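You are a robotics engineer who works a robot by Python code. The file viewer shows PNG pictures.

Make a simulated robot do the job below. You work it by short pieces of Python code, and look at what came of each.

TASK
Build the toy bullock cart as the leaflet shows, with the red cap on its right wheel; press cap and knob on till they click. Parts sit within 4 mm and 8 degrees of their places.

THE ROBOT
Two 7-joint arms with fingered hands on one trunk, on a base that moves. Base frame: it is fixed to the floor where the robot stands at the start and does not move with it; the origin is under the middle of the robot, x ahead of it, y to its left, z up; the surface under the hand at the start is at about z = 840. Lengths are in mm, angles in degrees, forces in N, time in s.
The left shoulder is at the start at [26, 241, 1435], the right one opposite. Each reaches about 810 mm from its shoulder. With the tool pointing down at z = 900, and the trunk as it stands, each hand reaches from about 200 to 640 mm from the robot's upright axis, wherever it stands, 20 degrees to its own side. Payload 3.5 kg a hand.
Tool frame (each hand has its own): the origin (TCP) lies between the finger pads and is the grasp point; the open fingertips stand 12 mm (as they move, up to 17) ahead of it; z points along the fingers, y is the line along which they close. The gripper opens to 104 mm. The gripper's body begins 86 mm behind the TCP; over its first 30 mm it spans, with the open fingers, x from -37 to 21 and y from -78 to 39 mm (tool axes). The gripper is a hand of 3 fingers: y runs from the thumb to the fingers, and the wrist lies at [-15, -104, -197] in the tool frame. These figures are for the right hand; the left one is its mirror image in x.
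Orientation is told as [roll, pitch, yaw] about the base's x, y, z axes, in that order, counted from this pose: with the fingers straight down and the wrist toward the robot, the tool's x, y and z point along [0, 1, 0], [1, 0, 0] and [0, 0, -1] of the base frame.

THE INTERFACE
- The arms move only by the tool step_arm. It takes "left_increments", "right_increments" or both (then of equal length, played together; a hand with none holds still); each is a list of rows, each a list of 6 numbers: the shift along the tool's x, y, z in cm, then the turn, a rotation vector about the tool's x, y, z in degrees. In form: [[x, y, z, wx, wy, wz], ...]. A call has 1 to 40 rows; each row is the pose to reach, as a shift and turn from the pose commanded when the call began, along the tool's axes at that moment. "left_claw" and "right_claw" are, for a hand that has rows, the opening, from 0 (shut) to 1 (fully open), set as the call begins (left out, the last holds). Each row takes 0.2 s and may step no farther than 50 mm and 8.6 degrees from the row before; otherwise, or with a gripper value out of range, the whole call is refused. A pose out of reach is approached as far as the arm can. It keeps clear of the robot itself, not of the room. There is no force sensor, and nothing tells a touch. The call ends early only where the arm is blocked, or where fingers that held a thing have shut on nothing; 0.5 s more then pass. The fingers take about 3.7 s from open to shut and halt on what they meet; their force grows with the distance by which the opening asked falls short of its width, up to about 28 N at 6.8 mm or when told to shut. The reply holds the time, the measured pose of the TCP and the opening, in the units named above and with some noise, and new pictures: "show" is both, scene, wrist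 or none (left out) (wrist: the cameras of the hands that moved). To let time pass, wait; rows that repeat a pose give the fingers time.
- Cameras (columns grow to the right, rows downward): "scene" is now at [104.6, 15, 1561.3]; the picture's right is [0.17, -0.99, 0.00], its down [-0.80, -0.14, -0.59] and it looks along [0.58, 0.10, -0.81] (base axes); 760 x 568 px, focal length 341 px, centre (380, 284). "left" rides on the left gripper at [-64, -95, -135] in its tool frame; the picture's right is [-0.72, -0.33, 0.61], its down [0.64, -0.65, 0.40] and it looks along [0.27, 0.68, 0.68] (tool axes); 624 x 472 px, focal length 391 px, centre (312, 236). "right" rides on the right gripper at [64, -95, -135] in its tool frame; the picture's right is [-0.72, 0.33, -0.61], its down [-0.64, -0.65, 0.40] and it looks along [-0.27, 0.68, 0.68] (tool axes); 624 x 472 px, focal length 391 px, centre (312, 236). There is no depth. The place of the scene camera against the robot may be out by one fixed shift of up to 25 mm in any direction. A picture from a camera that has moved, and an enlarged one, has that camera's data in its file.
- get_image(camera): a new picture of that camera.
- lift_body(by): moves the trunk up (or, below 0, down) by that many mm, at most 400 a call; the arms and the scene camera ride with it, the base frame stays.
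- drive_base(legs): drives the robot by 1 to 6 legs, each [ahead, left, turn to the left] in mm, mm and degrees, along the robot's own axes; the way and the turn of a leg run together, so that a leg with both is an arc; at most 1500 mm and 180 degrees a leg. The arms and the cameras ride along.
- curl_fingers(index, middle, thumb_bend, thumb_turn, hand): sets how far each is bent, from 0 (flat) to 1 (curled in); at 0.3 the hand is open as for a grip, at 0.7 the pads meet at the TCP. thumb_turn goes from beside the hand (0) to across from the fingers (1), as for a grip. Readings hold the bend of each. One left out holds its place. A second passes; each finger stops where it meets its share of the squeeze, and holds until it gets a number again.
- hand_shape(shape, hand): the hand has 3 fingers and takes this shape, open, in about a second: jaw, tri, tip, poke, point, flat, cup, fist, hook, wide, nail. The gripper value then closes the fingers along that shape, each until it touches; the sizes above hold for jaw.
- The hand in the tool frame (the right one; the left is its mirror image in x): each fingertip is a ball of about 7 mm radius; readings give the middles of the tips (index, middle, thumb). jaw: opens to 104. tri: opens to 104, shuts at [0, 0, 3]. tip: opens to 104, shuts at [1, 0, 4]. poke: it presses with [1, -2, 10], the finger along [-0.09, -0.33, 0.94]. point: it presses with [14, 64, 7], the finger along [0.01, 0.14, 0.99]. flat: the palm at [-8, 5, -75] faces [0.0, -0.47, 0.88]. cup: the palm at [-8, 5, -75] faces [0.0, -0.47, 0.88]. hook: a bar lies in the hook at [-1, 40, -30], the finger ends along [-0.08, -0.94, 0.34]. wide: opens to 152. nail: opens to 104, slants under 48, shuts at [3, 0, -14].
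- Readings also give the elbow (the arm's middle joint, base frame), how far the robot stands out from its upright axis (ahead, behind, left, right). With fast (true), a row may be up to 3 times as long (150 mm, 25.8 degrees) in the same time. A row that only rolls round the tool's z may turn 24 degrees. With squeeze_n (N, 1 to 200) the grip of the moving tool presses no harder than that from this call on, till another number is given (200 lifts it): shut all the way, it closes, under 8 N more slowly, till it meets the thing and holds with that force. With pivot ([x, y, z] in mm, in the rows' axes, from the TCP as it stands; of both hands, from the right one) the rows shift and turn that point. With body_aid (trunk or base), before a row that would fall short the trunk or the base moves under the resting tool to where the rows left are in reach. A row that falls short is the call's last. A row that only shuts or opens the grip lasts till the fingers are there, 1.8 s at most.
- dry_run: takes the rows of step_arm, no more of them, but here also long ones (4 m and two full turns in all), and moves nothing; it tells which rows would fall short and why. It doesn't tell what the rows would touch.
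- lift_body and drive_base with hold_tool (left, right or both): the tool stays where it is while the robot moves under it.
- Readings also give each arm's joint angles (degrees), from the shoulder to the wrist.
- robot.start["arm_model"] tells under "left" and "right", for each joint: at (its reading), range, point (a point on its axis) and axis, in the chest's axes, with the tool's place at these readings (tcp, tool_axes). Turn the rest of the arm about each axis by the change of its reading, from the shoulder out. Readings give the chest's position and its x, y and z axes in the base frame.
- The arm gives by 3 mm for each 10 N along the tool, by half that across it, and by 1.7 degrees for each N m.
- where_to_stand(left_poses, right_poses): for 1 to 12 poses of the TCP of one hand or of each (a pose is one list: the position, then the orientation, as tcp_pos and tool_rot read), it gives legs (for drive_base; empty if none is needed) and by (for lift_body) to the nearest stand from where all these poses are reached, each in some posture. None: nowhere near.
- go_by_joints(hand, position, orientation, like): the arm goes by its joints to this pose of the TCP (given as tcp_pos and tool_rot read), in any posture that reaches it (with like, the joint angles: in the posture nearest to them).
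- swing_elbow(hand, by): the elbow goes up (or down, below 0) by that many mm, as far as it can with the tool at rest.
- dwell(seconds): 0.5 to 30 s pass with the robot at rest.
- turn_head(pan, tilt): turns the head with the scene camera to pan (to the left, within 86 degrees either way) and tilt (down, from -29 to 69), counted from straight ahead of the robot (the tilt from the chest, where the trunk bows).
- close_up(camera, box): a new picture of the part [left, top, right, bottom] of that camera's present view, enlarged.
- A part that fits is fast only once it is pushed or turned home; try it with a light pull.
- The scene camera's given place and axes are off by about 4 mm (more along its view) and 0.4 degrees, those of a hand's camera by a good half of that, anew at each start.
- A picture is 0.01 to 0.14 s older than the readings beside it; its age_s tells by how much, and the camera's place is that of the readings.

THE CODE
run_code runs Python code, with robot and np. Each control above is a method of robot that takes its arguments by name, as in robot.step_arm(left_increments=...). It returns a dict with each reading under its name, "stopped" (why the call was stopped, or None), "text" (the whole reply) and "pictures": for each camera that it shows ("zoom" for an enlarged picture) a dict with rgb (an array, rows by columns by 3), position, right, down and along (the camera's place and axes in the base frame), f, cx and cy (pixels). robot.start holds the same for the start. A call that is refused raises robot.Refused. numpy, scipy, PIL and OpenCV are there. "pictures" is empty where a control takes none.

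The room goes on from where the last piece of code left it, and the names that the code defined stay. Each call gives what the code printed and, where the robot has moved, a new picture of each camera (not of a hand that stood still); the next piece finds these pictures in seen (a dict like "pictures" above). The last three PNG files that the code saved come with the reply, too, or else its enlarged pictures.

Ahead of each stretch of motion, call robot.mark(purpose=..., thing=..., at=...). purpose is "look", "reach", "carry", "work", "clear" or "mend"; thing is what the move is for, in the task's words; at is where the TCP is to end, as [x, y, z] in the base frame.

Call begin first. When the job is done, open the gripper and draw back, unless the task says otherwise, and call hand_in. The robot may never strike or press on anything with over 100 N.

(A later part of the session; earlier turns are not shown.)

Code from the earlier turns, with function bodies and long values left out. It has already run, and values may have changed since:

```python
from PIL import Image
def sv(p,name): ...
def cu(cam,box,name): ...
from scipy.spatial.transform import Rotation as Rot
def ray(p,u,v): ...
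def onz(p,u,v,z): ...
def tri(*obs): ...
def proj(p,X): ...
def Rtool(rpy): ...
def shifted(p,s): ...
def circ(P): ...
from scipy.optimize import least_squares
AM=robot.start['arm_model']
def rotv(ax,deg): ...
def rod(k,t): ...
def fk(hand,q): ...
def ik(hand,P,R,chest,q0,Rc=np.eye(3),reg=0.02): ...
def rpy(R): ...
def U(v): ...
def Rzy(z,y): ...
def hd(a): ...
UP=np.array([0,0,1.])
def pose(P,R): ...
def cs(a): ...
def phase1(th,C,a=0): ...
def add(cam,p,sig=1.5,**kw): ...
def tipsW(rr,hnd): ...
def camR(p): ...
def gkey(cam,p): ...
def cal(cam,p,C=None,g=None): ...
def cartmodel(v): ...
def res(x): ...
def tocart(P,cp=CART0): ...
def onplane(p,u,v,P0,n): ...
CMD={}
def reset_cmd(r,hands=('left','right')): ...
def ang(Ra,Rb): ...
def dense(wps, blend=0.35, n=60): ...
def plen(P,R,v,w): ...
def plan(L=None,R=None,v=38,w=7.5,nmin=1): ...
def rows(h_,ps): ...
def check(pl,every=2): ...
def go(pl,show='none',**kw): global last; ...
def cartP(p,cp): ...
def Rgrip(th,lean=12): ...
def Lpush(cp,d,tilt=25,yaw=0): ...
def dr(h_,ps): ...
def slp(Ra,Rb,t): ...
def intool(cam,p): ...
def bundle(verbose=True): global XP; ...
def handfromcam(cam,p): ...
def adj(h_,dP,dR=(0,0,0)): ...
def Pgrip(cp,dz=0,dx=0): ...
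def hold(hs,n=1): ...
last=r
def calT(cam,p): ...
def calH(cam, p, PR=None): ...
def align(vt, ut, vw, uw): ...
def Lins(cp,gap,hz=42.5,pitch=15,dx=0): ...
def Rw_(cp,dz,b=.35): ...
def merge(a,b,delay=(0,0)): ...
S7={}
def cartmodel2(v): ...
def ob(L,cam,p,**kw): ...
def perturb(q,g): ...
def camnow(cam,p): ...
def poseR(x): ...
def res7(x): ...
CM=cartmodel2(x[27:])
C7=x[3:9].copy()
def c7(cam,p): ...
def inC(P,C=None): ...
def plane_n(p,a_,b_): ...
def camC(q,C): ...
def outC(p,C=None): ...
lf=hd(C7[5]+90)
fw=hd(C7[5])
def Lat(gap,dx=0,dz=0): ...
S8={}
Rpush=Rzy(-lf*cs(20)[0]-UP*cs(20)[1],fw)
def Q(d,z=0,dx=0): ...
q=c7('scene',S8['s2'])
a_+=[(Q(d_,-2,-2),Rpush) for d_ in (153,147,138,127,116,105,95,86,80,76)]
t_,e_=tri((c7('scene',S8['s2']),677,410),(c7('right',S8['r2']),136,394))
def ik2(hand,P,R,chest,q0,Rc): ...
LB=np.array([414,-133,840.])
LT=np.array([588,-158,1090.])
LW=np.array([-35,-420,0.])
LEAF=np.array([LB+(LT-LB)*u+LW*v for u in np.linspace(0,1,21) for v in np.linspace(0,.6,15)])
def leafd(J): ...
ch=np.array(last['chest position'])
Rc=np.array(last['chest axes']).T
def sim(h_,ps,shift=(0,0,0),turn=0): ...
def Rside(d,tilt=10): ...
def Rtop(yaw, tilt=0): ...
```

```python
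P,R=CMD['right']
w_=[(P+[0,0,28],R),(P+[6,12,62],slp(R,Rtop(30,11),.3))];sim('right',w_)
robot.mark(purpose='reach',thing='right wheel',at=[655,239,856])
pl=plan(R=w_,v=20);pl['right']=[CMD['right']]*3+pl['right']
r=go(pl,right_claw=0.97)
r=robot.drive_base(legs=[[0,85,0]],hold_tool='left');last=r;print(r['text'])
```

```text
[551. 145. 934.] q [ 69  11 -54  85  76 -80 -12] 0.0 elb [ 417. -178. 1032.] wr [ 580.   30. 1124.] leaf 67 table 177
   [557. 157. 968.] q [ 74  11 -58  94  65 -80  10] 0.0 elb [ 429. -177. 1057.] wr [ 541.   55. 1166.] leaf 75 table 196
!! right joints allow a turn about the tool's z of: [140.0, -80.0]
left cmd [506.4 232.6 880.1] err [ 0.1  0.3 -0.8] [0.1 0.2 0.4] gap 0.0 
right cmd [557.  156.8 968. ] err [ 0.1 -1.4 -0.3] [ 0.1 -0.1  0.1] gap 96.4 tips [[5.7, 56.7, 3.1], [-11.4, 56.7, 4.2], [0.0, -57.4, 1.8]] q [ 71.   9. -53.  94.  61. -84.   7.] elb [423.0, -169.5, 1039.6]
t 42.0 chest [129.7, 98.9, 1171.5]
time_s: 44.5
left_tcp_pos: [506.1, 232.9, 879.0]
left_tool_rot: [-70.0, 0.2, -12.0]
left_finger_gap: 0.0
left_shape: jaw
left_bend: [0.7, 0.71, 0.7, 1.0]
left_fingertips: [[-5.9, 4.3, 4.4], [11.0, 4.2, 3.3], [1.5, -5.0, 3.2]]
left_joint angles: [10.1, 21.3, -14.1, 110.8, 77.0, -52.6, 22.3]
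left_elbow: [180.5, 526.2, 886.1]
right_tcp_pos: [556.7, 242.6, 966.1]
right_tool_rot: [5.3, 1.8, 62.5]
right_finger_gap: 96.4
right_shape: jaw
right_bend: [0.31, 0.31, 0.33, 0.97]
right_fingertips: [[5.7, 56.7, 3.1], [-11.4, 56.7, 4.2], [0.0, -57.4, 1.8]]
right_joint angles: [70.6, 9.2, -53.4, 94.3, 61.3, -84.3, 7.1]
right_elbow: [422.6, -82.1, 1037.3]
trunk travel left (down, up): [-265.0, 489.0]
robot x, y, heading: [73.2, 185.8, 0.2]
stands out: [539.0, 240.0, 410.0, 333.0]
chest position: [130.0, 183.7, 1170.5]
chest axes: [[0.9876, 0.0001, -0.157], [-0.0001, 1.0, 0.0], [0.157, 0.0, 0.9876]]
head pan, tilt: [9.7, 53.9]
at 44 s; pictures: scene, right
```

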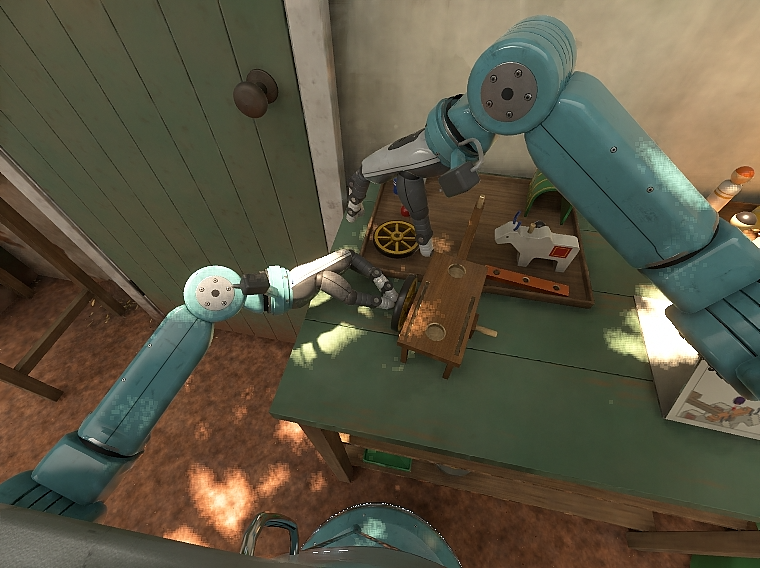

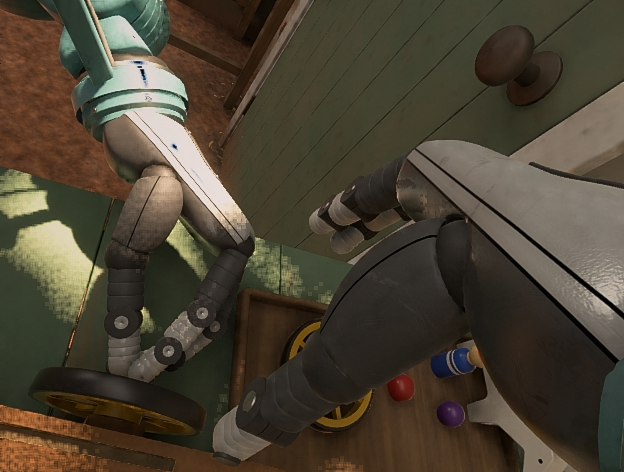

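```python
s9=cal('scene',seen['scene']);print('leaflet BL',onz(s9,665,419,839),onz(s9,635,285,839), 'cam shift',seen['scene']['position']-S7['scene']['position'])
adj('right',[0,85.2,-.7])
W2=np.array([654.8,239,852.3]);Rw2=Rtop(30,11);Pw2=W2-3.3*Rw2[:,2]
w_=[(Pw2+[-15,0,75],slp(CMD['right'][1],Rw2,.85)),(Pw2+[0,0,22],Rw2)];sim('right',w_)
r=go(plan(R=w_,v=30),right_claw=1.0)
S9={}
S9['s']=cu('scene',[340,185,466,280],'a.png')
S9['r']=cu('right',[150,170,550,472],'b.png')
print(proj(cal('scene',S9['s']),[654.8,239,859.8]),proj(calH('right',S9['r']),[654.8,239,859.8]))
P,R=CMD['right'];print([proj(cal('scene',S9['s']),P+R@np.array(t)) for t in last['right_fingertips']])
```

```text
leaflet BL [ 413.8 -133.3  839. ] [ 628.1 -153.6  839. ] cam shift [-0.2 85.4  1. ]
   [639. 240. 931.] q [ 80   6 -72  83  41 -78  34] 0.0 elb [ 439.  -59. 1078.] wr [ 548.  194. 1129.] leaf 126 table 211
   [654. 240. 878.] q [ 81   4 -83  77  38 -71  43] 0.0 elb [ 439.  -49. 1078.] wr [ 553.  207. 1074.] leaf 148 table 231
!! right joints allow a turn about the tool's z of: [70.0, -70.0]
left cmd [506.4 232.6 880.1] err [-0.3  0.5 -1. ] [0.1 0.2 0.4] gap 0.0 
right cmd [654.5 239.5 877.5] err [-0.2  2.2  0.1] [0.4 0.1 0.4] gap 96.5 tips [[6.5, 58.6, 3.0], [-11.0, 58.8, 4.3], [-0.3, -58.6, 1.6]] q [ 69.   1. -66.  77.  26. -77.  31.] elb [416.8, -32.8, 1028.8]
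t 46.5 chest [130.0, 183.8, 1170.5]
[343.5 302.6] [185.2 228.9]
[array([250.3, 143. ]), array([304.6, 123.4]), array([430. , 408.5])]
at 47 s; pictures: scene, right, a.png, b.png
```

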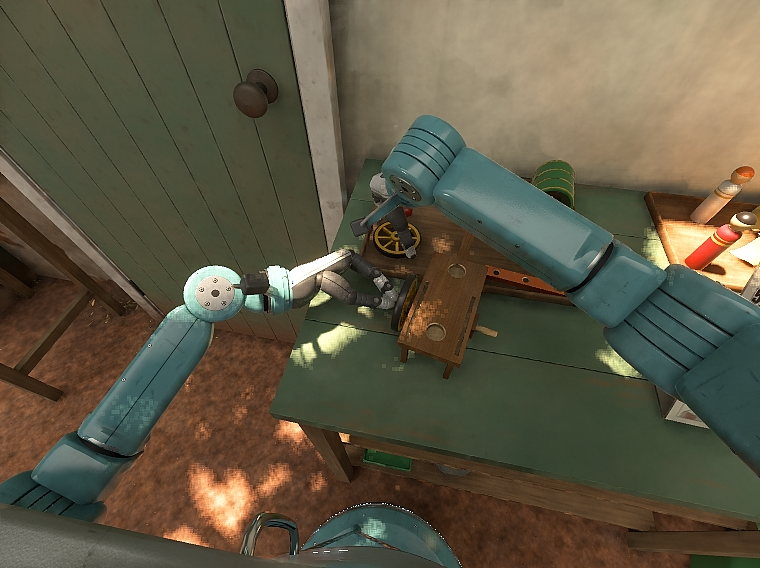

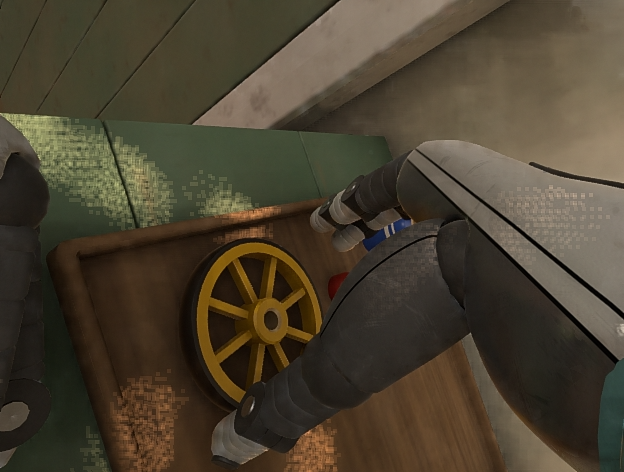

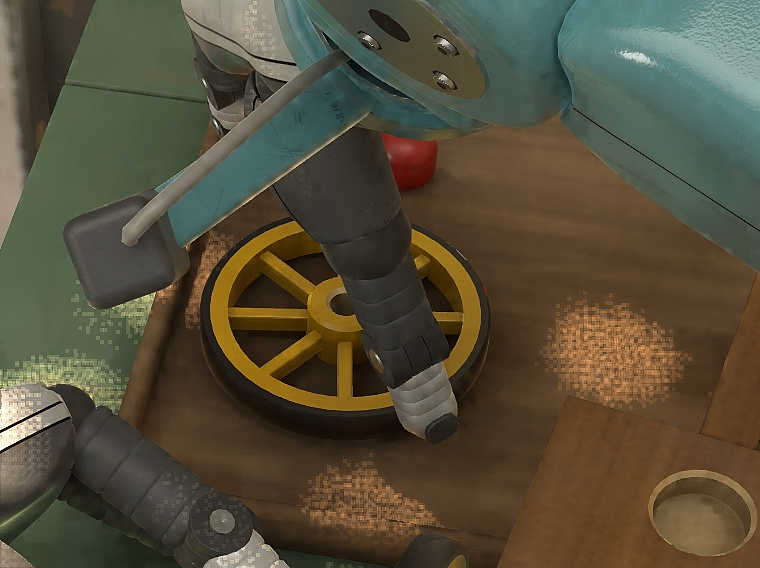

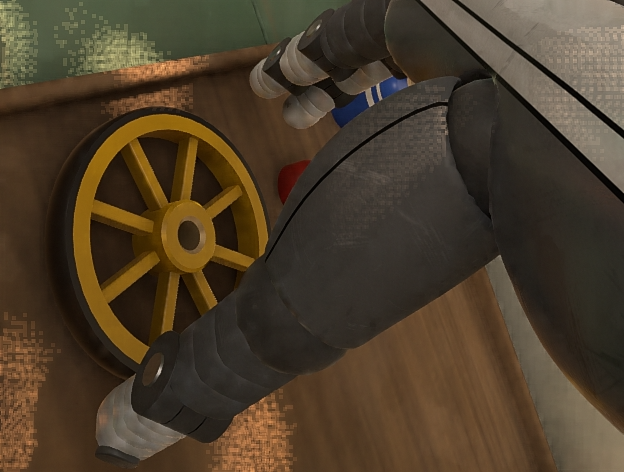

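```python
hobs=onz(calH('right',S9['r']),190,235,859.8);print(hobs)
print(circ([onz(calH('right',S9['r']),*uv,857) for uv in [(73,222),(160,113),(267,232),(134,367),(230,150),(92,310)]]))
adj('right',[-.3,1.7,0],[.2,0,.2])
Pw2=W2-Rw2@[-1,0,3.3]
r=go(plan(R=[(Pw2,Rw2)],v=12))
r=go(hold(['right']),right_claw=0,squeeze_n=10)
S9['s']=cu('scene',[340,185,466,280],'a.png')
S9['r']=cu('right',[150,170,550,472],'b.png')
```

```text
[655.8 236.6 859.8]
(array([655.9, 236.1]), np.float64(39.29820880581009))
!! right joints allow a turn about the tool's z of: [60.0, -70.0]
left cmd [506.4 232.6 880.1] err [-0.4  0.5 -1.1] [0.1 0.2 0.4] gap 0.0 
right cmd [654.  240.4 855.3] err [-0.7 -0.4  0.8] [-0.2 -0.1  0.1] gap 96.5 tips [[6.5, 58.6, 3.0], [-11.0, 58.8, 4.3], [-0.3, -58.6, 1.6]] q [ 67.   0. -67.  75.  24. -75.  32.] elb [411.7, -31.2, 1014.6]
t 50.3 chest [130.0, 183.9, 1170.5]
!! right joints allow a turn about the tool's z of: [60.0, -70.0]
left cmd [506.4 232.6 880.1] err [-0.6  0.5 -1. ] [0.1 0.2 0.4] gap 0.0 
right cmd [654.  240.4 855.3] err [0.2 1.3 3.7] [ 0.2 -0.2  0.1] gap 79.0 tips [[6.4, 48.4, 4.1], [-12.0, 46.9, 3.7], [-0.4, -45.1, 3.1]] q [ 67.   1. -66.  76.  24. -75.  32.] elb [411.7, -32.2, 1017.4]
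t 52.0 chest [129.7, 183.9, 1170.5]
at 52 s; pictures: scene, right, a.png, b.png
```

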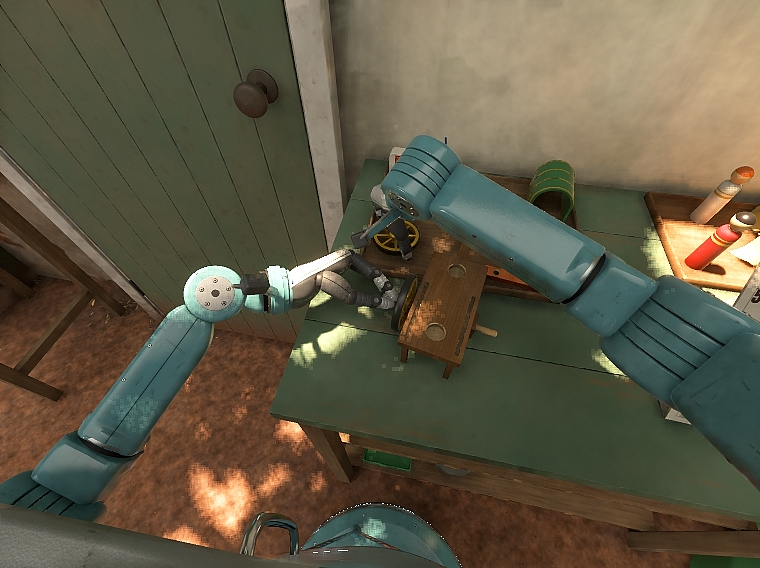

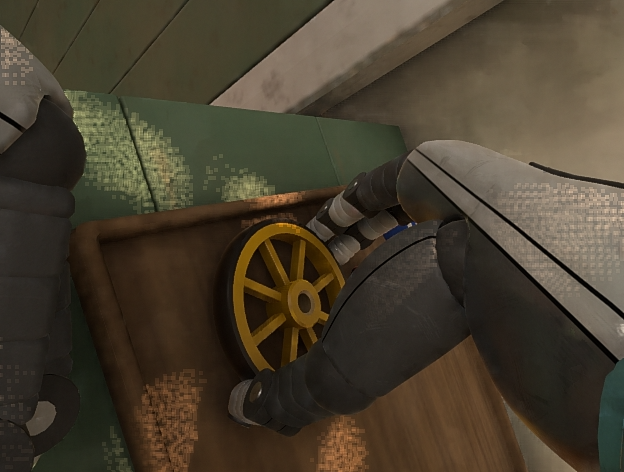

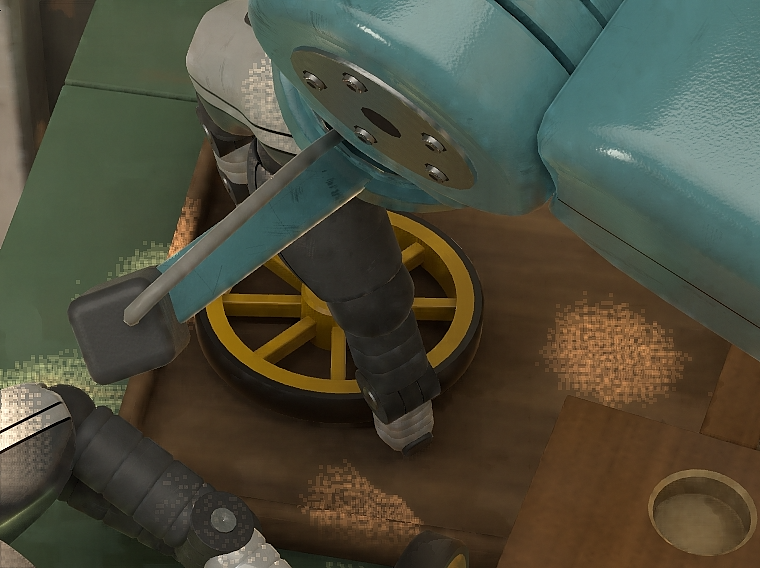

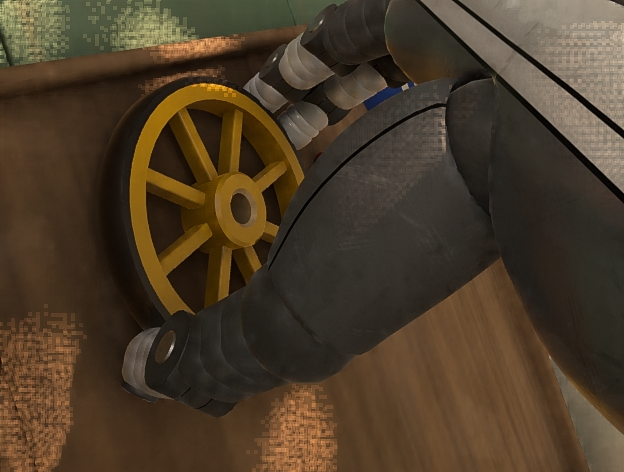

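```python
robot.mark(purpose='carry',thing='right wheel',at=Q(-57).tolist())
r=go(plan(R=[(Pw2+[0,0,25],Rw2),(Pw2+[-15,-5,75],Rw2)],v=20))
S9['s']=cu('scene',[340,150,466,245],'a.png')
S9['r']=cu('right',[190,200,430,382],'b.png')
S9['l']=robot.get_image(camera='left')['pictures']['left'];sv(S9['l'],'c.png')
```

```text
!! right joints allow a turn about the tool's z of: [70.0, -80.0]
left cmd [506.4 232.6 880.1] err [-0.3  0.6 -1.1] [0.1 0.2 0.4] gap 0.0 
right cmd [639.  235.4 930.3] err [ 1.1 -0.9 -0. ] [-0.1  0.   0. ] gap 79.0 tips [[5.8, 48.6, 4.2], [-12.0, 46.9, 3.7], [-0.4, -45.1, 3.1]] q [ 73.   2. -63.  85.  29. -86.  32.] elb [426.1, -40.6, 1045.0]
t 53.6 chest [129.7, 185.4, 1170.7]
at 54 s; pictures: scene, right, a.png, b.png, c.png
```

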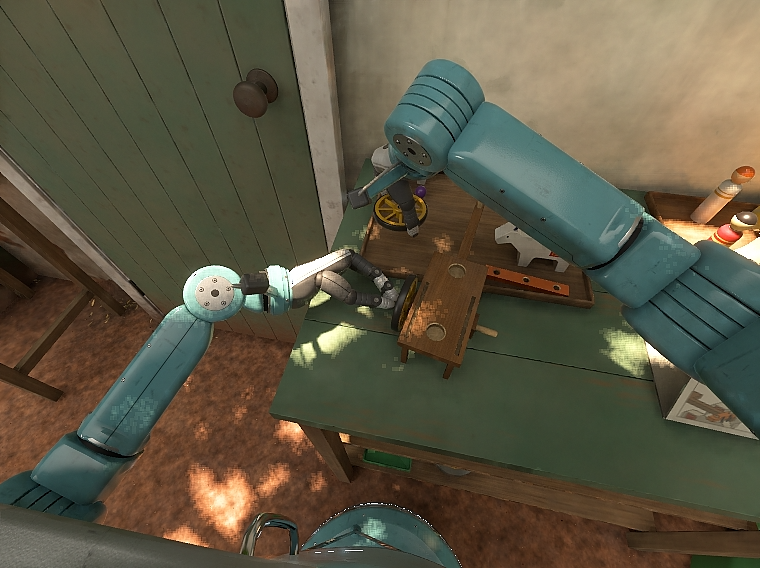

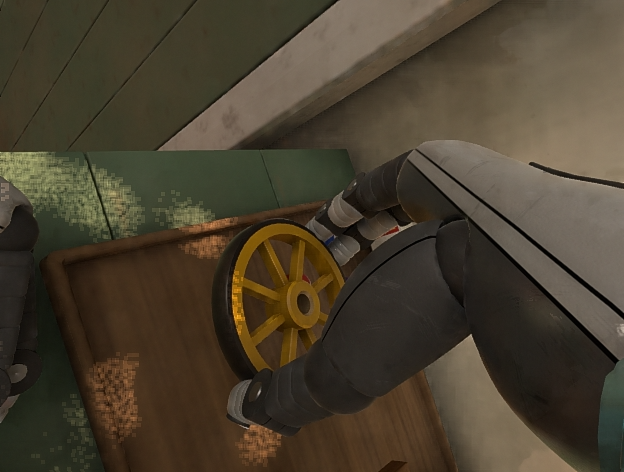

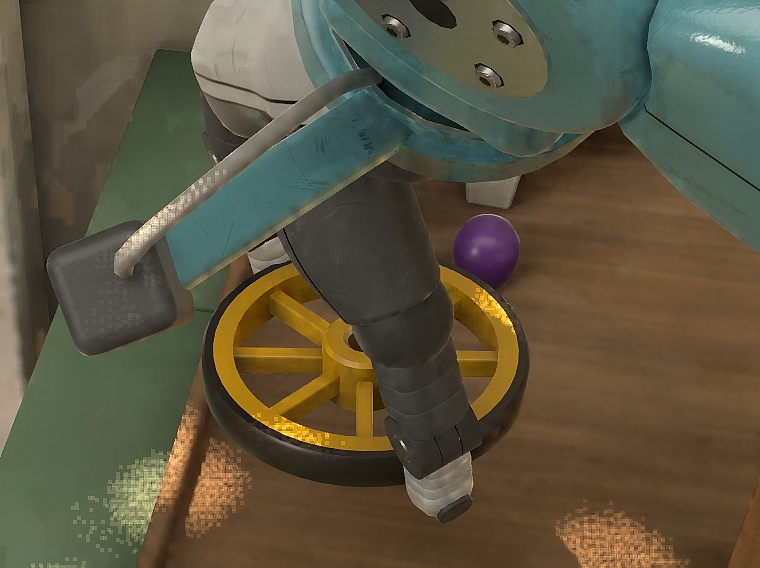

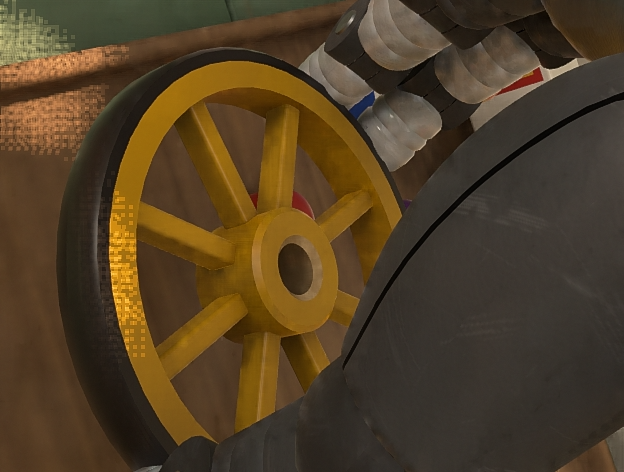

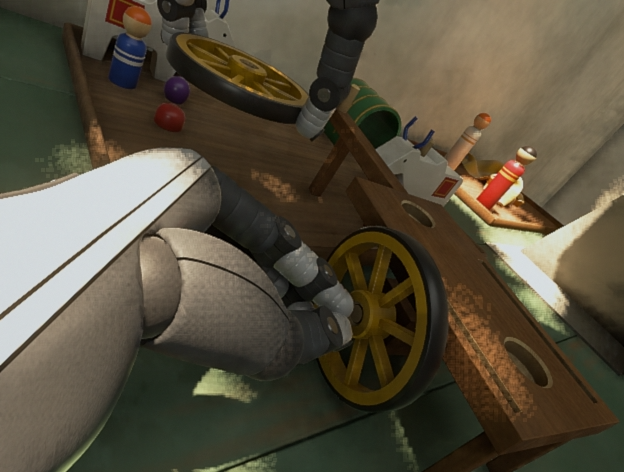

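```python
import cv2
from scipy.ndimage import map_coordinates, gaussian_filter
def projN(p,X):
    d=np.array(X,float)-p['position'];z=d@p['along'];return np.stack([p['cx']+p['f']*(d@p['right'])/z,p['cy']+p['f']*(d@p['down'])/z],-1)
def circ3(c,n,r,N=90):
    n=U(n);a_=U(np.cross(n,[.3,.5,.81]));b_=np.cross(n,a_);t=np.linspace(0,2*np.pi,N,endpoint=False)
    return np.array(c)+r*(np.cos(t)[:,None]*a_+np.sin(t)[:,None]*b_)
def yellow(p):
    im=p['rgb'].astype(float);return gaussian_filter(np.minimum(im[...,0]*.75,im[...,1])-im[...,2],1)
def edges(p,c,n,r,win,feat):
    uv=projN(p,circ3(c,n,r));tg=np.roll(uv,-1,0)-np.roll(uv,1,0);nm=np.c_[tg[:,1],-tg[:,0]];nm/=np.linalg.norm(nm,axis=1)[:,None]
    if ((uv-uv.mean(0))*nm).sum()<0: nm=-nm
    s=np.arange(-win,win+.01,.5);out=[]
    for q,m in zip(uv,nm):
        xy=q+s[:,None]*m
        if xy.min()<1 or xy[:,0].max()>feat.shape[1]-2 or xy[:,1].max()>feat.shape[0]-2: continue
        v=map_coordinates(feat,[xy[:,1],xy[:,0]],order=1);g_=v[:-4]-v[4:];i=g_.argmax()
        if g_[i]>18 and 0<i<len(g_)-1: out.append(xy[i+2])
    return np.array(out)
def fitwheel(views,c,n,r=39.0,wins=(12,6,4)):
    F=[yellow(p) for p in views];c=np.array(c,float);n=U(n)
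    for win in wins:
        E=[edges(p,c,n,r,win,f_) for p,f_ in zip(views,F)];a_=U(np.cross(n,[.3,.5,.81]));b_=np.cross(n,a_)
        def res(x):
            out=[]
            for p,e_ in zip(views,E):
                if not len(e_): continue
                uv=projN(p,circ3(x[:3],n+x[3]*a_/50+x[4]*b_/50,r,360));d=e_[:,None]-uv[None];i=(d**2).sum(2).argmin(1)
                tg=uv[(i+1)%360]-uv[i-1];tg/=np.linalg.norm(tg,axis=1)[:,None];dd=e_-uv[i];out+=list(dd[:,0]*tg[:,1]-dd[:,1]*tg[:,0])
            return np.array(out)
        s=least_squares(res,np.r_[c,0,0],loss='cauchy',f_scale=1.5);c=s.x[:3];n=U(n+s.x[3]*a_/50+s.x[4]*b_/50)
    return c,n,[len(e_) for e_ in E],float(np.median(np.abs(s.fun)))
def draw(p,curves,name,pts=()):
    im=p['rgb'].copy()
    for cv_ in curves: cv2.polylines(im,[np.round(projN(p,cv_)*16).astype(np.int32)],len(cv_)>2,(0,255,255),1,cv2.LINE_AA,4)
    for q in pts: cv2.drawMarker(im,tuple(int(round(v)) for v in proj(p,q)),(255,0,255),cv2.MARKER_CROSS,9,1)
    Image.fromarray(im).save(name)
adj('left',[-.3,.3,-.7],[.1,.1,.3])
P,R=CMD['right'];S9['l2']=cu('left',[150,0,350,151],'c.png')
vr,vs,vl=calH('right',S9['r']),cal('scene',S9['s']),calH('left',S9['l2'])
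h0=tri((vr,300,268),(calH('left',S9['l']),247,66));print(h0)
for vs_ in ([vr],[vs],[vl],[vr,vs,vl]):
    c_,n_,ne,er=fitwheel(vs_,h0[0]-[0,0,3],UP,wins=(16,10,6,4));print(c_,100*n_,ne,round(er,2),'tool',R.T@(c_-P),100*R.T@n_)
c_,n_,ne,er=fitwheel([vr],c_,n_)
draw(vr,[circ3(c_,n_,39),circ3(c_+3*n_,n_,5.5),circ3(c_+2*n_,n_,11),circ3(c_-13*n_,n_,11),circ3(c_-5.5*n_,n_,42.2)],'a.png')
draw(vl,[circ3(c_,n_,39),circ3(c_+3*n_,n_,5.5),circ3(c_-11*n_,n_,40.5)],'b.png')
S9['c']=cu('scene',[365,255,535,382],'c.png')
```

```text
(array([642.8, 235.5, 933.6]), [0.8, 0.8])
[644.5 235.9 929.8] [  2.2   1.7 100. ] [51] 0.02 tool [-2.2  5.   1. ] [-18.7   2.7 -98.2]
[644.3 235.  930.7] [  2.4   2.  100. ] [66] 0.03 tool [-3.   4.4  0.3] [-18.6   3.1 -98.2]
[642.1 234.3 931.8] [  1.9   1.9 100. ] [64] 0.03 tool [-2.7  2.2 -1. ] [-18.3   2.6 -98.3]
[642.9 234.9 931.8] [ 2.4  2.3 99.9] [32, 66, 51] 0.57 tool [-2.6  3.2 -0.9] [-18.3   3.3 -98.3]
at 54 s; pictures: a.png, b.png, c.png
```

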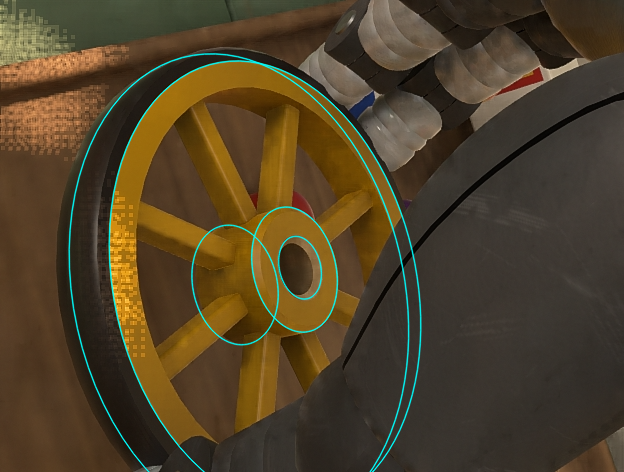

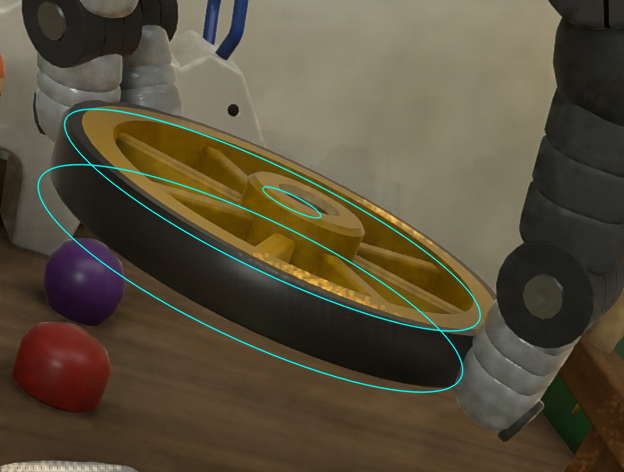

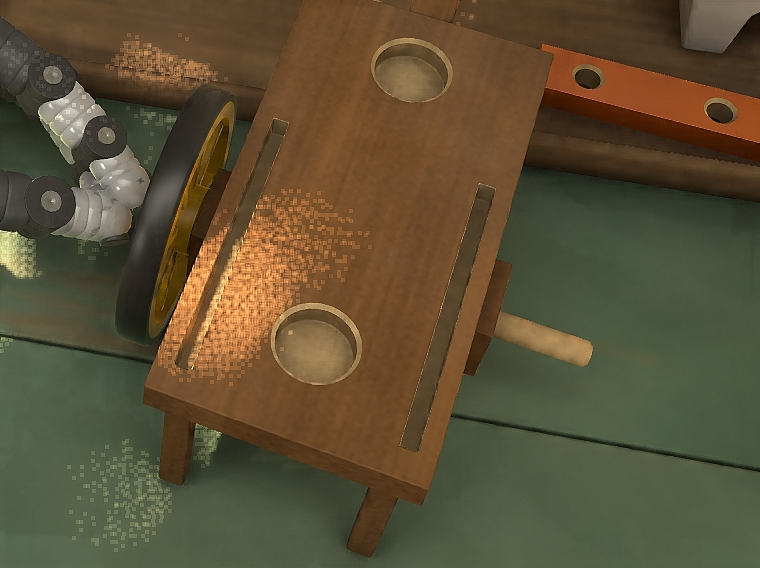

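```python
WC=np.array([-1.8,3.3,-.7]);WN=U([-18.6,2.8,-98.2])  # outer rim face centre, outward normal (tool)
def fitcart(O,C0,sig=(30,30,1.,.5,.5,10)):
    def res(x):
        R=poseR(x);return np.r_[np.concatenate([(proj(q,R@CM[n]+x[:3])-uv)/1.5 for q,d in O for n,uv in d.items()]),(x-C0)/np.array(sig)]
    s=least_squares(res,np.array(C0,float),loss='soft_l1');print('cart',np.round(s.x,2).tolist(),'rms',round(np.sqrt(np.mean(s.fun[:-6]**2))*1.5,2));return s.x
C9=fitcart([(cal('scene',S9['c']),dict(dRL=(145,383),dRR=(427,487),dFR=(553,55),seatR=(317,344),seatF=(412,70),slLf=(272,118),slLfi=(289,122),slRf=(478,184),slRfo=(495,188),slRr=(400,446),slRro=(419,452),slLr=(175,364),slLri=(193,370)))],C7)
print(inC(onz(cal('scene',S9['c']),590,354,881.8),C9))
lf=hd(C9[5]+90);fw=hd(C9[5])
def Q(d,z=0,dx=0): return outC([0,0,39.6],C9)+d*lf+z*UP+dx*fw
Rws=align(-WN,[0,1,0],lf,fw)
def Wat(d,z=0,dx=0): return (Q(-d,z,dx)-Rws@WC,Rws)  # d: outer rim face from cart centre
R0=CMD['right'][1]
w_=[([575,170,985],slp(R0,Rws,.15)),([500,85,960],slp(R0,Rws,.6)),Wat(100,25),Wat(97,5)]
sim('right',w_);pl=plan(R=w_);print(len(pl['right']));print(robot.dry_run(right_increments=rows('right',pl['right']))['text'])
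for P,R in pl['right']:
    cc=circ3(P+R@(WC-10*WN),R@WN,42.3);ci_=np.array([inC(q,C9) for q in cc]);print(P,'low',cc[cc[:,2].argmin()],ci_[cc[:,2].argmin()])
```

```text
cart [494.19, 156.05, 841.94, 0.13, -1.83, -12.86] rms 0.91
[ -0.3 -75.   40.1]
   [575 170 985] q [ 83  26 -72 115  47 -83  59] 0.0 elb [ 424. -165. 1101.] wr [ 475.  101. 1173.] leaf 126 table 219
   [500  85 960] q [ 47  64 -56 140  31 -43  91] 0.0 elb [ 256. -316. 1056.] wr [ 384.  -67. 1075.] leaf 134 table 216
   [468.  61. 908.] q [-12  49 -21 131  -1  -7 118] 0.0 elb [ 101. -277.  967.] wr [ 317. -104.  930.] leaf 112 table 92
   [468.  63. 888.] q [-11  47 -22 127  -3  -4 116] 0.0 elb [  99. -268.  958.] wr [ 318. -101.  910.] leaf 104 table 72
16
every row is in reach
right fingertips at the last pose, as now bent (base frame): [[516.0, 55.0, 893.0], [515.0, 52.0, 877.0], [426.0, 76.0, 888.0]]
[628.  224.2 939.7] low [663.7 197.3 929.2] [158.8  78.1  82.1]
[606.1 201.8 958.5] low [621.7 162.6 944.8] [126.1  35.   98.8]
[583.8 178.8 974.7] low [595.6 140.  957.1] [106.1   7.2 111.8]
[566.5 160.1 979. ] low [576.8 123.3 956.7] [ 91.5 -13.3 112. ]
[552.7 144.8 977.4] low [561.1 110.4 950.9] [ 78.8 -29.4 106.6]
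[540.4 130.8 973.5] low [546.4  99.4 943. ] [ 66.7 -43.4  99.1]
[528.2 117.  969.4] low [531.6  89.1 935.4] [ 54.3 -56.7  91.9]
[516.5 103.8 964.9] low [520.1  80.  927.8] [ 44.9 -68.2  84.6]
[506.1  92.7 959.3] low [510.   73.2 919.6] [ 36.3 -77.1  76.7]
[497.3  83.9 952.3] low [498.6  69.1 910.6] [ 25.8 -83.7  68. ]
[490.1  77.5 943.9] low [491.9  67.4 900.6] [ 19.3 -86.8  58.3]
[484.1  73.  934.5] low [486.6  67.7 890.2] [ 13.8 -87.7  48.1]
[478.2  68.5 925. ] low [481.7  68.1 880.4] [  8.6 -88.5  38.4]
[472.3  64.2 914.5] low [477.2  68.4 870.1] [  3.8 -89.2  28.3]
[468.   61.5 902.1] low [474.1  69.2 858.1] [  0.3 -89.1  16.4]
[468.4  63.5 888.2] low [474.6  71.2 844.2] [ -0.2 -87.1   2.5]
at 54 s; pictures: scene
```

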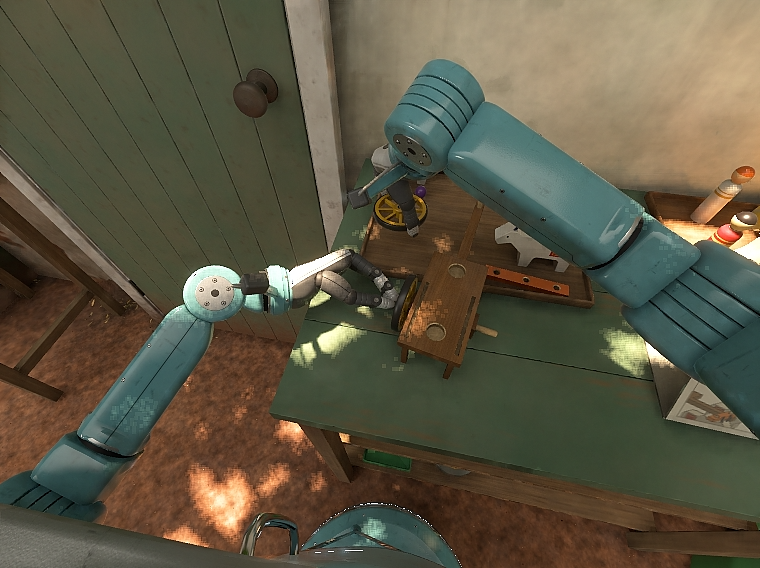

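```python
r=go(pl)
S10={}
S10['s']=cu('scene',[420,275,560,380],'a.png')
S10['r']=cu('right',[190,200,430,382],'b.png')
S10['r0']=cu('right',[0,130,400,432],'c.png')
```

```text
!! right joints allow a turn about the tool's z of: [140.0, -360.0]
left cmd [506.1 232.9 879.4] err [ 0.1  0.1 -0.4] [0.  0.1 0.1] gap 0.0 
right cmd [468.4  63.5 888.2] err [ 1.4 -3.3 -1.2] [-0.2 -0.1 -0. ] gap 78.8 tips [[5.2, 48.1, 4.1], [-12.0, 46.9, 3.7], [-0.4, -45.1, 3.1]] q [-14.  42. -17. 127.  52.  -7.  59.] elb [86.6, -249.5, 947.5]
t 57.3 chest [129.6, 185.0, 1170.0]
at 57 s; pictures: scene, right, a.png, b.png, c.png
```

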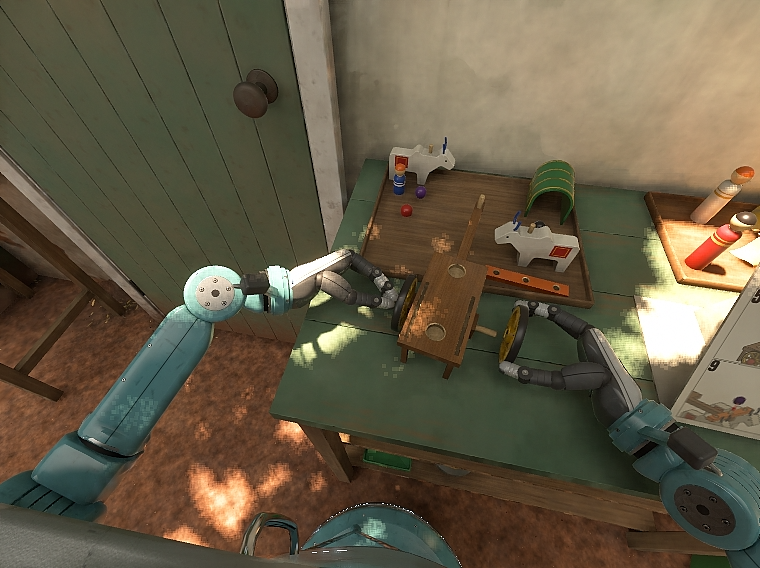

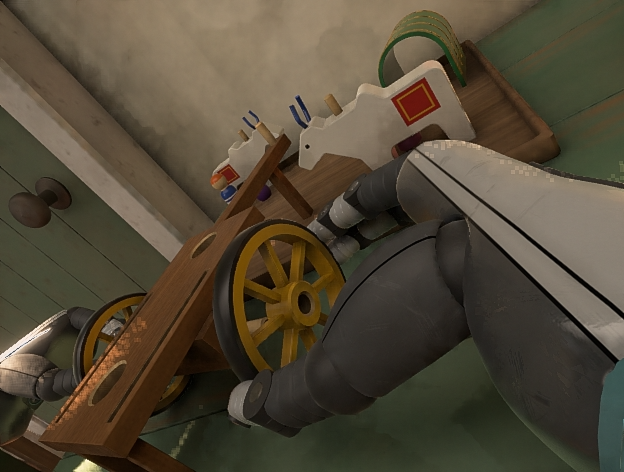

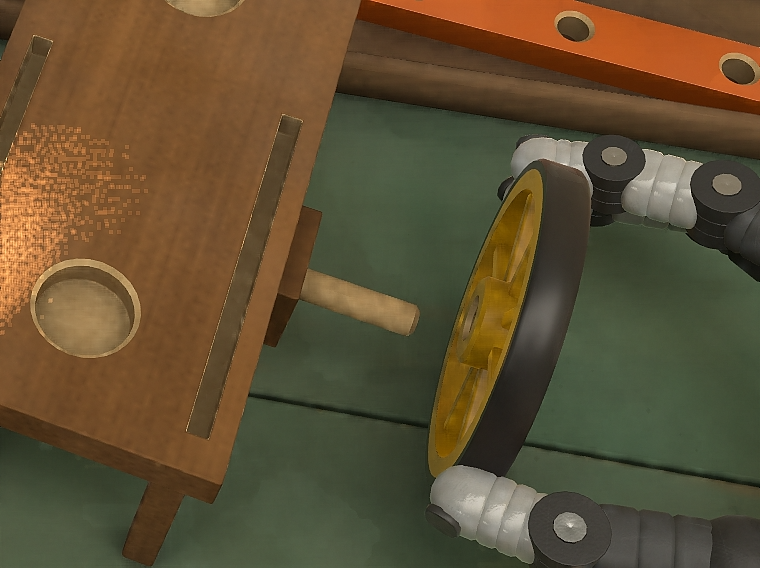

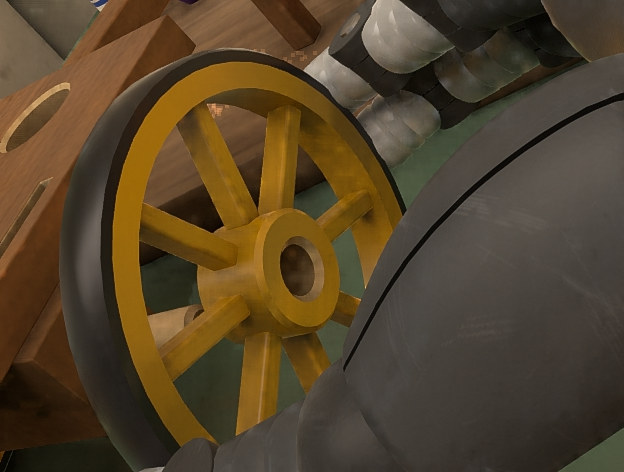

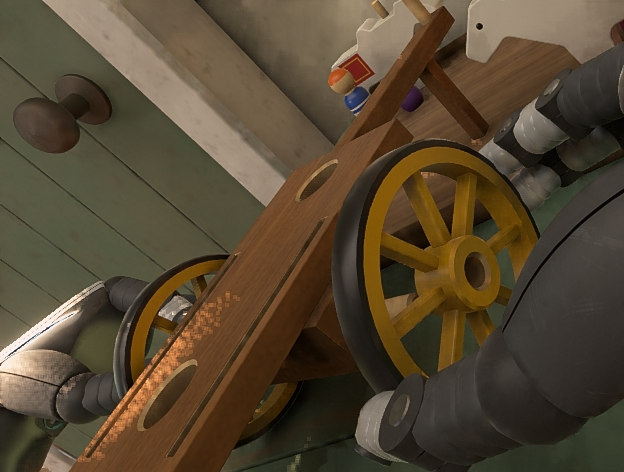

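```python
def regcam(cam,pics,C,sig=(2,.3)):
    # small pose correction that makes this camera agree with the cart model
    base=[(camnow(cam,p),d) for p,d in pics]
    def res(g): return np.r_[np.concatenate([(proj(perturb(q,g),outC(CM[n],C))-uv)/1.5 for q,d in base for n,uv in d.items()]),g/np.r_[[sig[0]]*3,[sig[1]]*3]]
    s=least_squares(res,np.zeros(6),loss='soft_l1');print('reg',cam,np.round(s.x,2).tolist(),'res',np.round(s.fun[:-6]*1.5,1).tolist());return s.x
CM['axtip']=np.array([-.3,-75,39.8])
gR=regcam('right',[(S10['r0'],dict(seatF=(318,180),seatR=(167,394),dFR=(395,119),slRro=(177,454))),(S10['r'],dict(dFR=(166,15),slRfo=(52,179),axtip=(196,318)))],C9)
vr=perturb(calH('right',S10['r']),gR);vs=cal('scene',S10['s'])
P,R=CMD['right']
c1,n1,ne,er=fitwheel([vr],P+gR[:3]+R@WC,R@WN,wins=(16,10,6,4));print('outer',inC(c1,C9),100*poseR(C9).T@n1,ne,er)
c2,n2,ne,er=fitwheel([vs],c1-11*n1,n1,wins=(16,10,6,4));print('inner',inC(c2,C9),100*poseR(C9).T@n2,ne,er)
print('tip',inC(tri((vs,414,321),(vr,196,318))[0],C9))
def res(x): return np.r_[proj(vr,x[:3])-proj(vr,c1),proj(vs,x[:3]-x[3]*n1)-proj(vs,c2),proj(vs,x[:3]-x[4]*n1)-[469,316]]
s_=least_squares(res,np.r_[c1,11,14]);print(inC(s_.x[:3],C9),s_.x[3:],s_.fun)
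for th in (10,11,12):
    s_=least_squares(lambda x:res(np.r_[x,th,th+3])[:4],c1);print(th,inC(s_.x,C9),s_.fun)
```

```text
reg right [-0.57, -5.02, -0.4, 0.03, 0.02, 0.11] res [-1.7, 1.3, 1.3, -0.9, 0.2, -0.3, -2.6, -0.3, -0.9, 0.2, 0.2, -1.9, 2.8, 2.1]
outer [   2.2 -101.    43.6] [   0.1 -100.    -0.7] [50] 0.03797855132686366
inner [  3.7 -89.5  43. ] [   0.2 -100.    -0.4] [87] 0.3884790902298647
tip [ -0.4 -74.6  40.2]
[  4.9 -97.8  41.1] [ 8.  11.4] [ 0.  -0.   0.1 -0.4 -0.1  0.4]
10 [  3.7 -99.5  42.4] [ 0.1 -0.8 -0.6  1. ]
11 [   3.1 -100.3   43.1] [ 0.1 -1.3 -1.   1.6]
12 [   2.5 -101.1   43.8] [ 0.2 -1.8 -1.4  2.1]
at 57 s; pictures: none, as the robot has not moved
```

```python
adj('right',[.5,-3.5,-1])
def mv(h_,*steps):
    P,R=CMD[h_];return {h_:[(P+np.array(s,float),R) for s in steps]}
r=go(mv('right',3*lf-2*fw-1.5*UP,7*lf-3.3*fw-2.5*UP,8.5*lf-3.6*fw-2.7*UP))
S10['s']=cu('scene',[420,275,546,370],'a.png')
S10['r']=cu('right',[190,200,430,382],'b.png')
S10['r0']=cu('right',[0,130,400,432],'c.png')
```

```text
!! right joints allow a turn about the tool's z of: [140.0, -360.0]
left cmd [506.1 232.9 879.4] err [ 0.   0.1 -0.4] [0.  0.1 0.1] gap 0.0 
right cmd [467.3  69.1 884.5] err [0.1 1.3 1.6] [-0.3  0.1 -0. ] gap 78.8 tips [[5.2, 48.1, 4.1], [-12.0, 46.9, 3.7], [-0.4, -45.1, 3.1]] q [-14.  39. -17. 127.  50.  -9.  58.] elb [78.1, -238.9, 939.3]
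t 58.2 chest [129.5, 185.1, 1170.0]
at 58 s; pictures: scene, right, a.png, b.png, c.png
```

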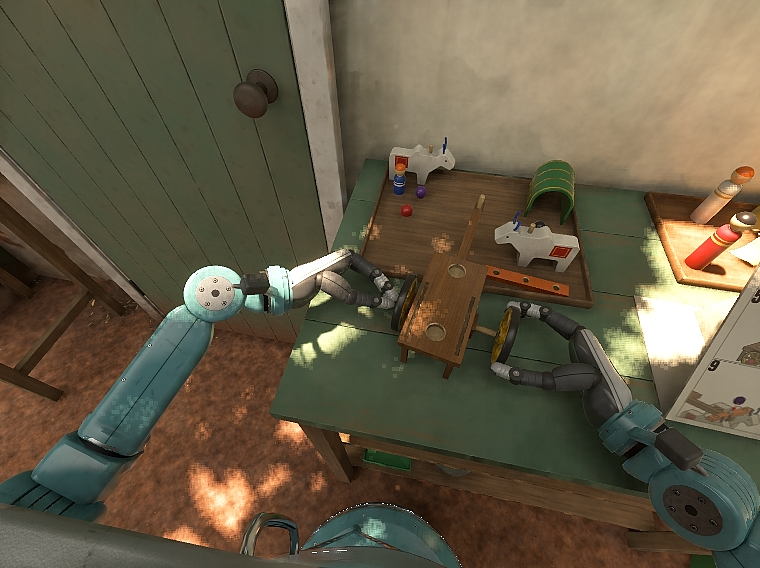

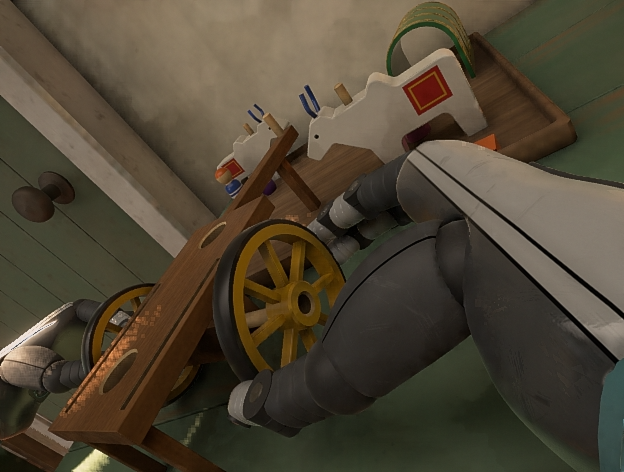

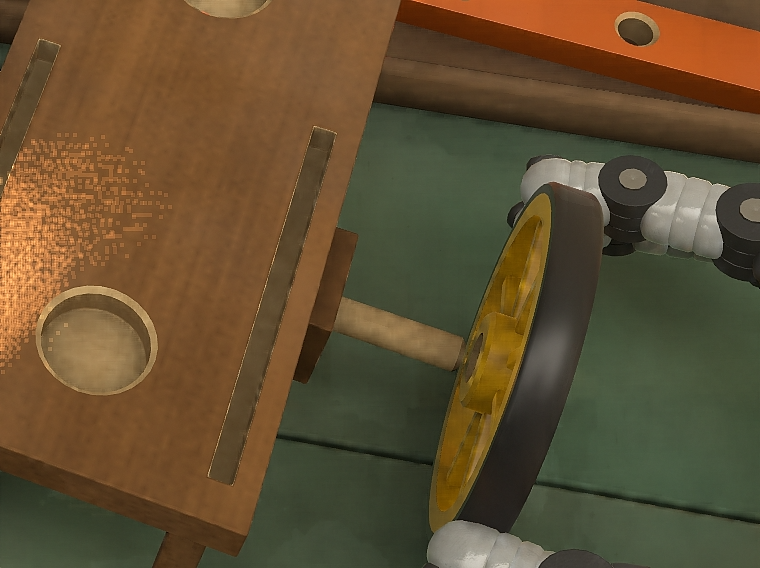

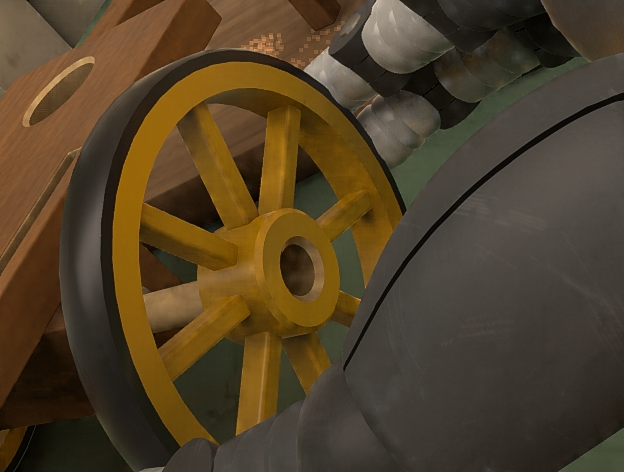

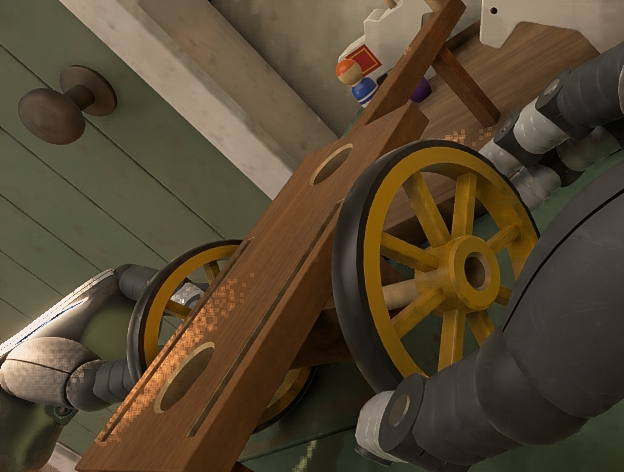

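```python
robot.mark(purpose='work',thing='right wheel',at=(CMD['right'][0]+31*lf).tolist())
r=go(mv('right',*[d_*lf-1.3*fw for d_ in (1,3,5.5,9,13,17,21)]))
S10['s']=cu('scene',[420,275,546,370],'a.png')
S10['r']=cu('right',[190,200,430,382],'b.png')
```

```text
!! right joints allow a turn about the tool's z of: [140.0, -360.0]
left cmd [506.1 232.9 879.4] err [ 0.   0.2 -0.4] [0.  0.1 0.1] gap 0.0 
right cmd [470.7  89.8 884.5] err [0.6 2.4 1.8] [-0.3 -0.  -0. ] gap 80.7 tips [[6.6, 47.7, 3.5], [-12.0, 46.9, 3.7], [-0.4, -45.1, 3.1]] q [-13.  33. -18. 127.  47. -13.  58.] elb [77.1, -211.1, 917.8]
t 60.1 chest [129.5, 185.2, 1170.0]
at 60 s; pictures: scene, right, a.png, b.png
```

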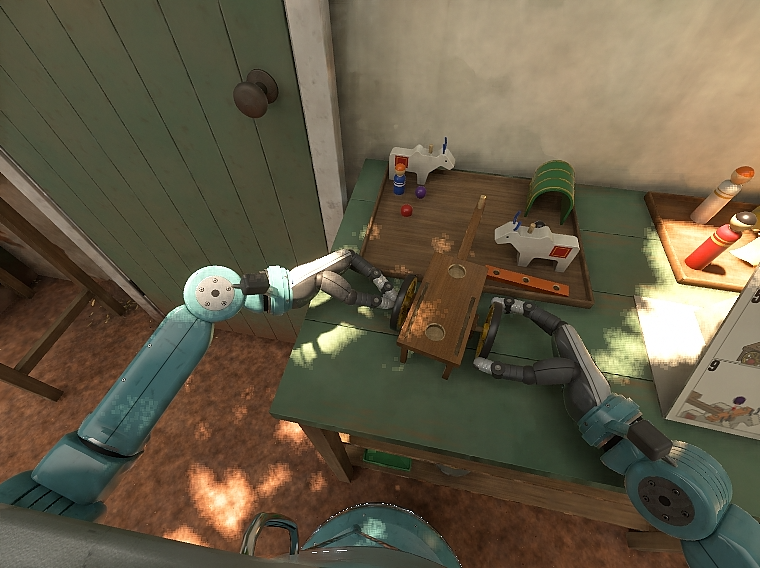

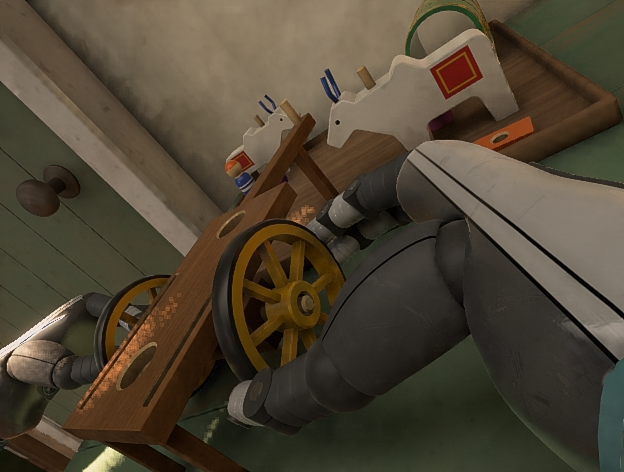

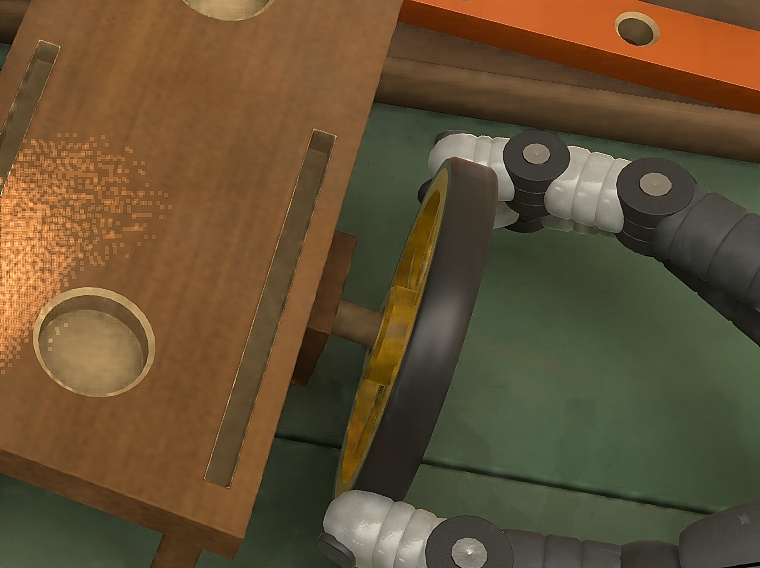

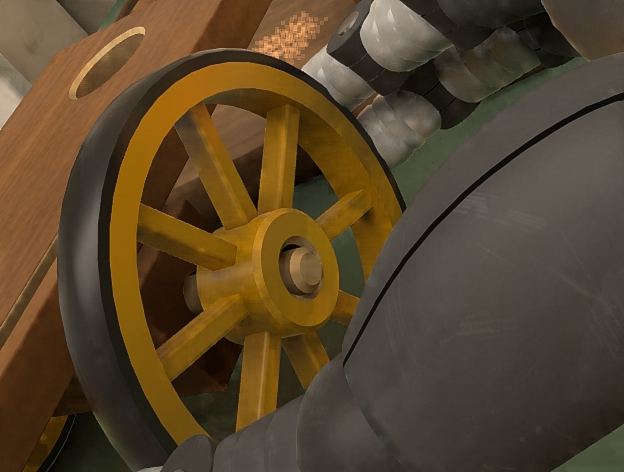

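```python
r=go(mv('right',*[d_*lf for d_ in (3,7,10,11.8)]))
S10['s']=cu('scene',[375,260,525,372],'a.png')
S10['r']=cu('right',[190,200,430,382],'b.png')
S10['cap']=cu('left',[120,60,224,139],'c.png')
```

```text
!! right joints allow a turn about the tool's z of: [130.0, -360.0]
left cmd [506.1 232.9 879.4] err [ 0.   0.2 -0.4] [0.  0.1 0.1] gap 0.0 
right cmd [473.3 101.3 884.5] err [-0.1  1.2  0.7] [-0.3 -0.  -0. ] gap 81.0 tips [[6.6, 47.7, 3.5], [-12.0, 46.9, 3.7], [-0.4, -45.1, 3.1]] q [-12.  30. -18. 127.  45. -16.  57.] elb [77.9, -199.5, 909.1]
t 61.1 chest [129.5, 185.1, 1170.0]
at 61 s; pictures: scene, right, a.png, b.png, c.png
```

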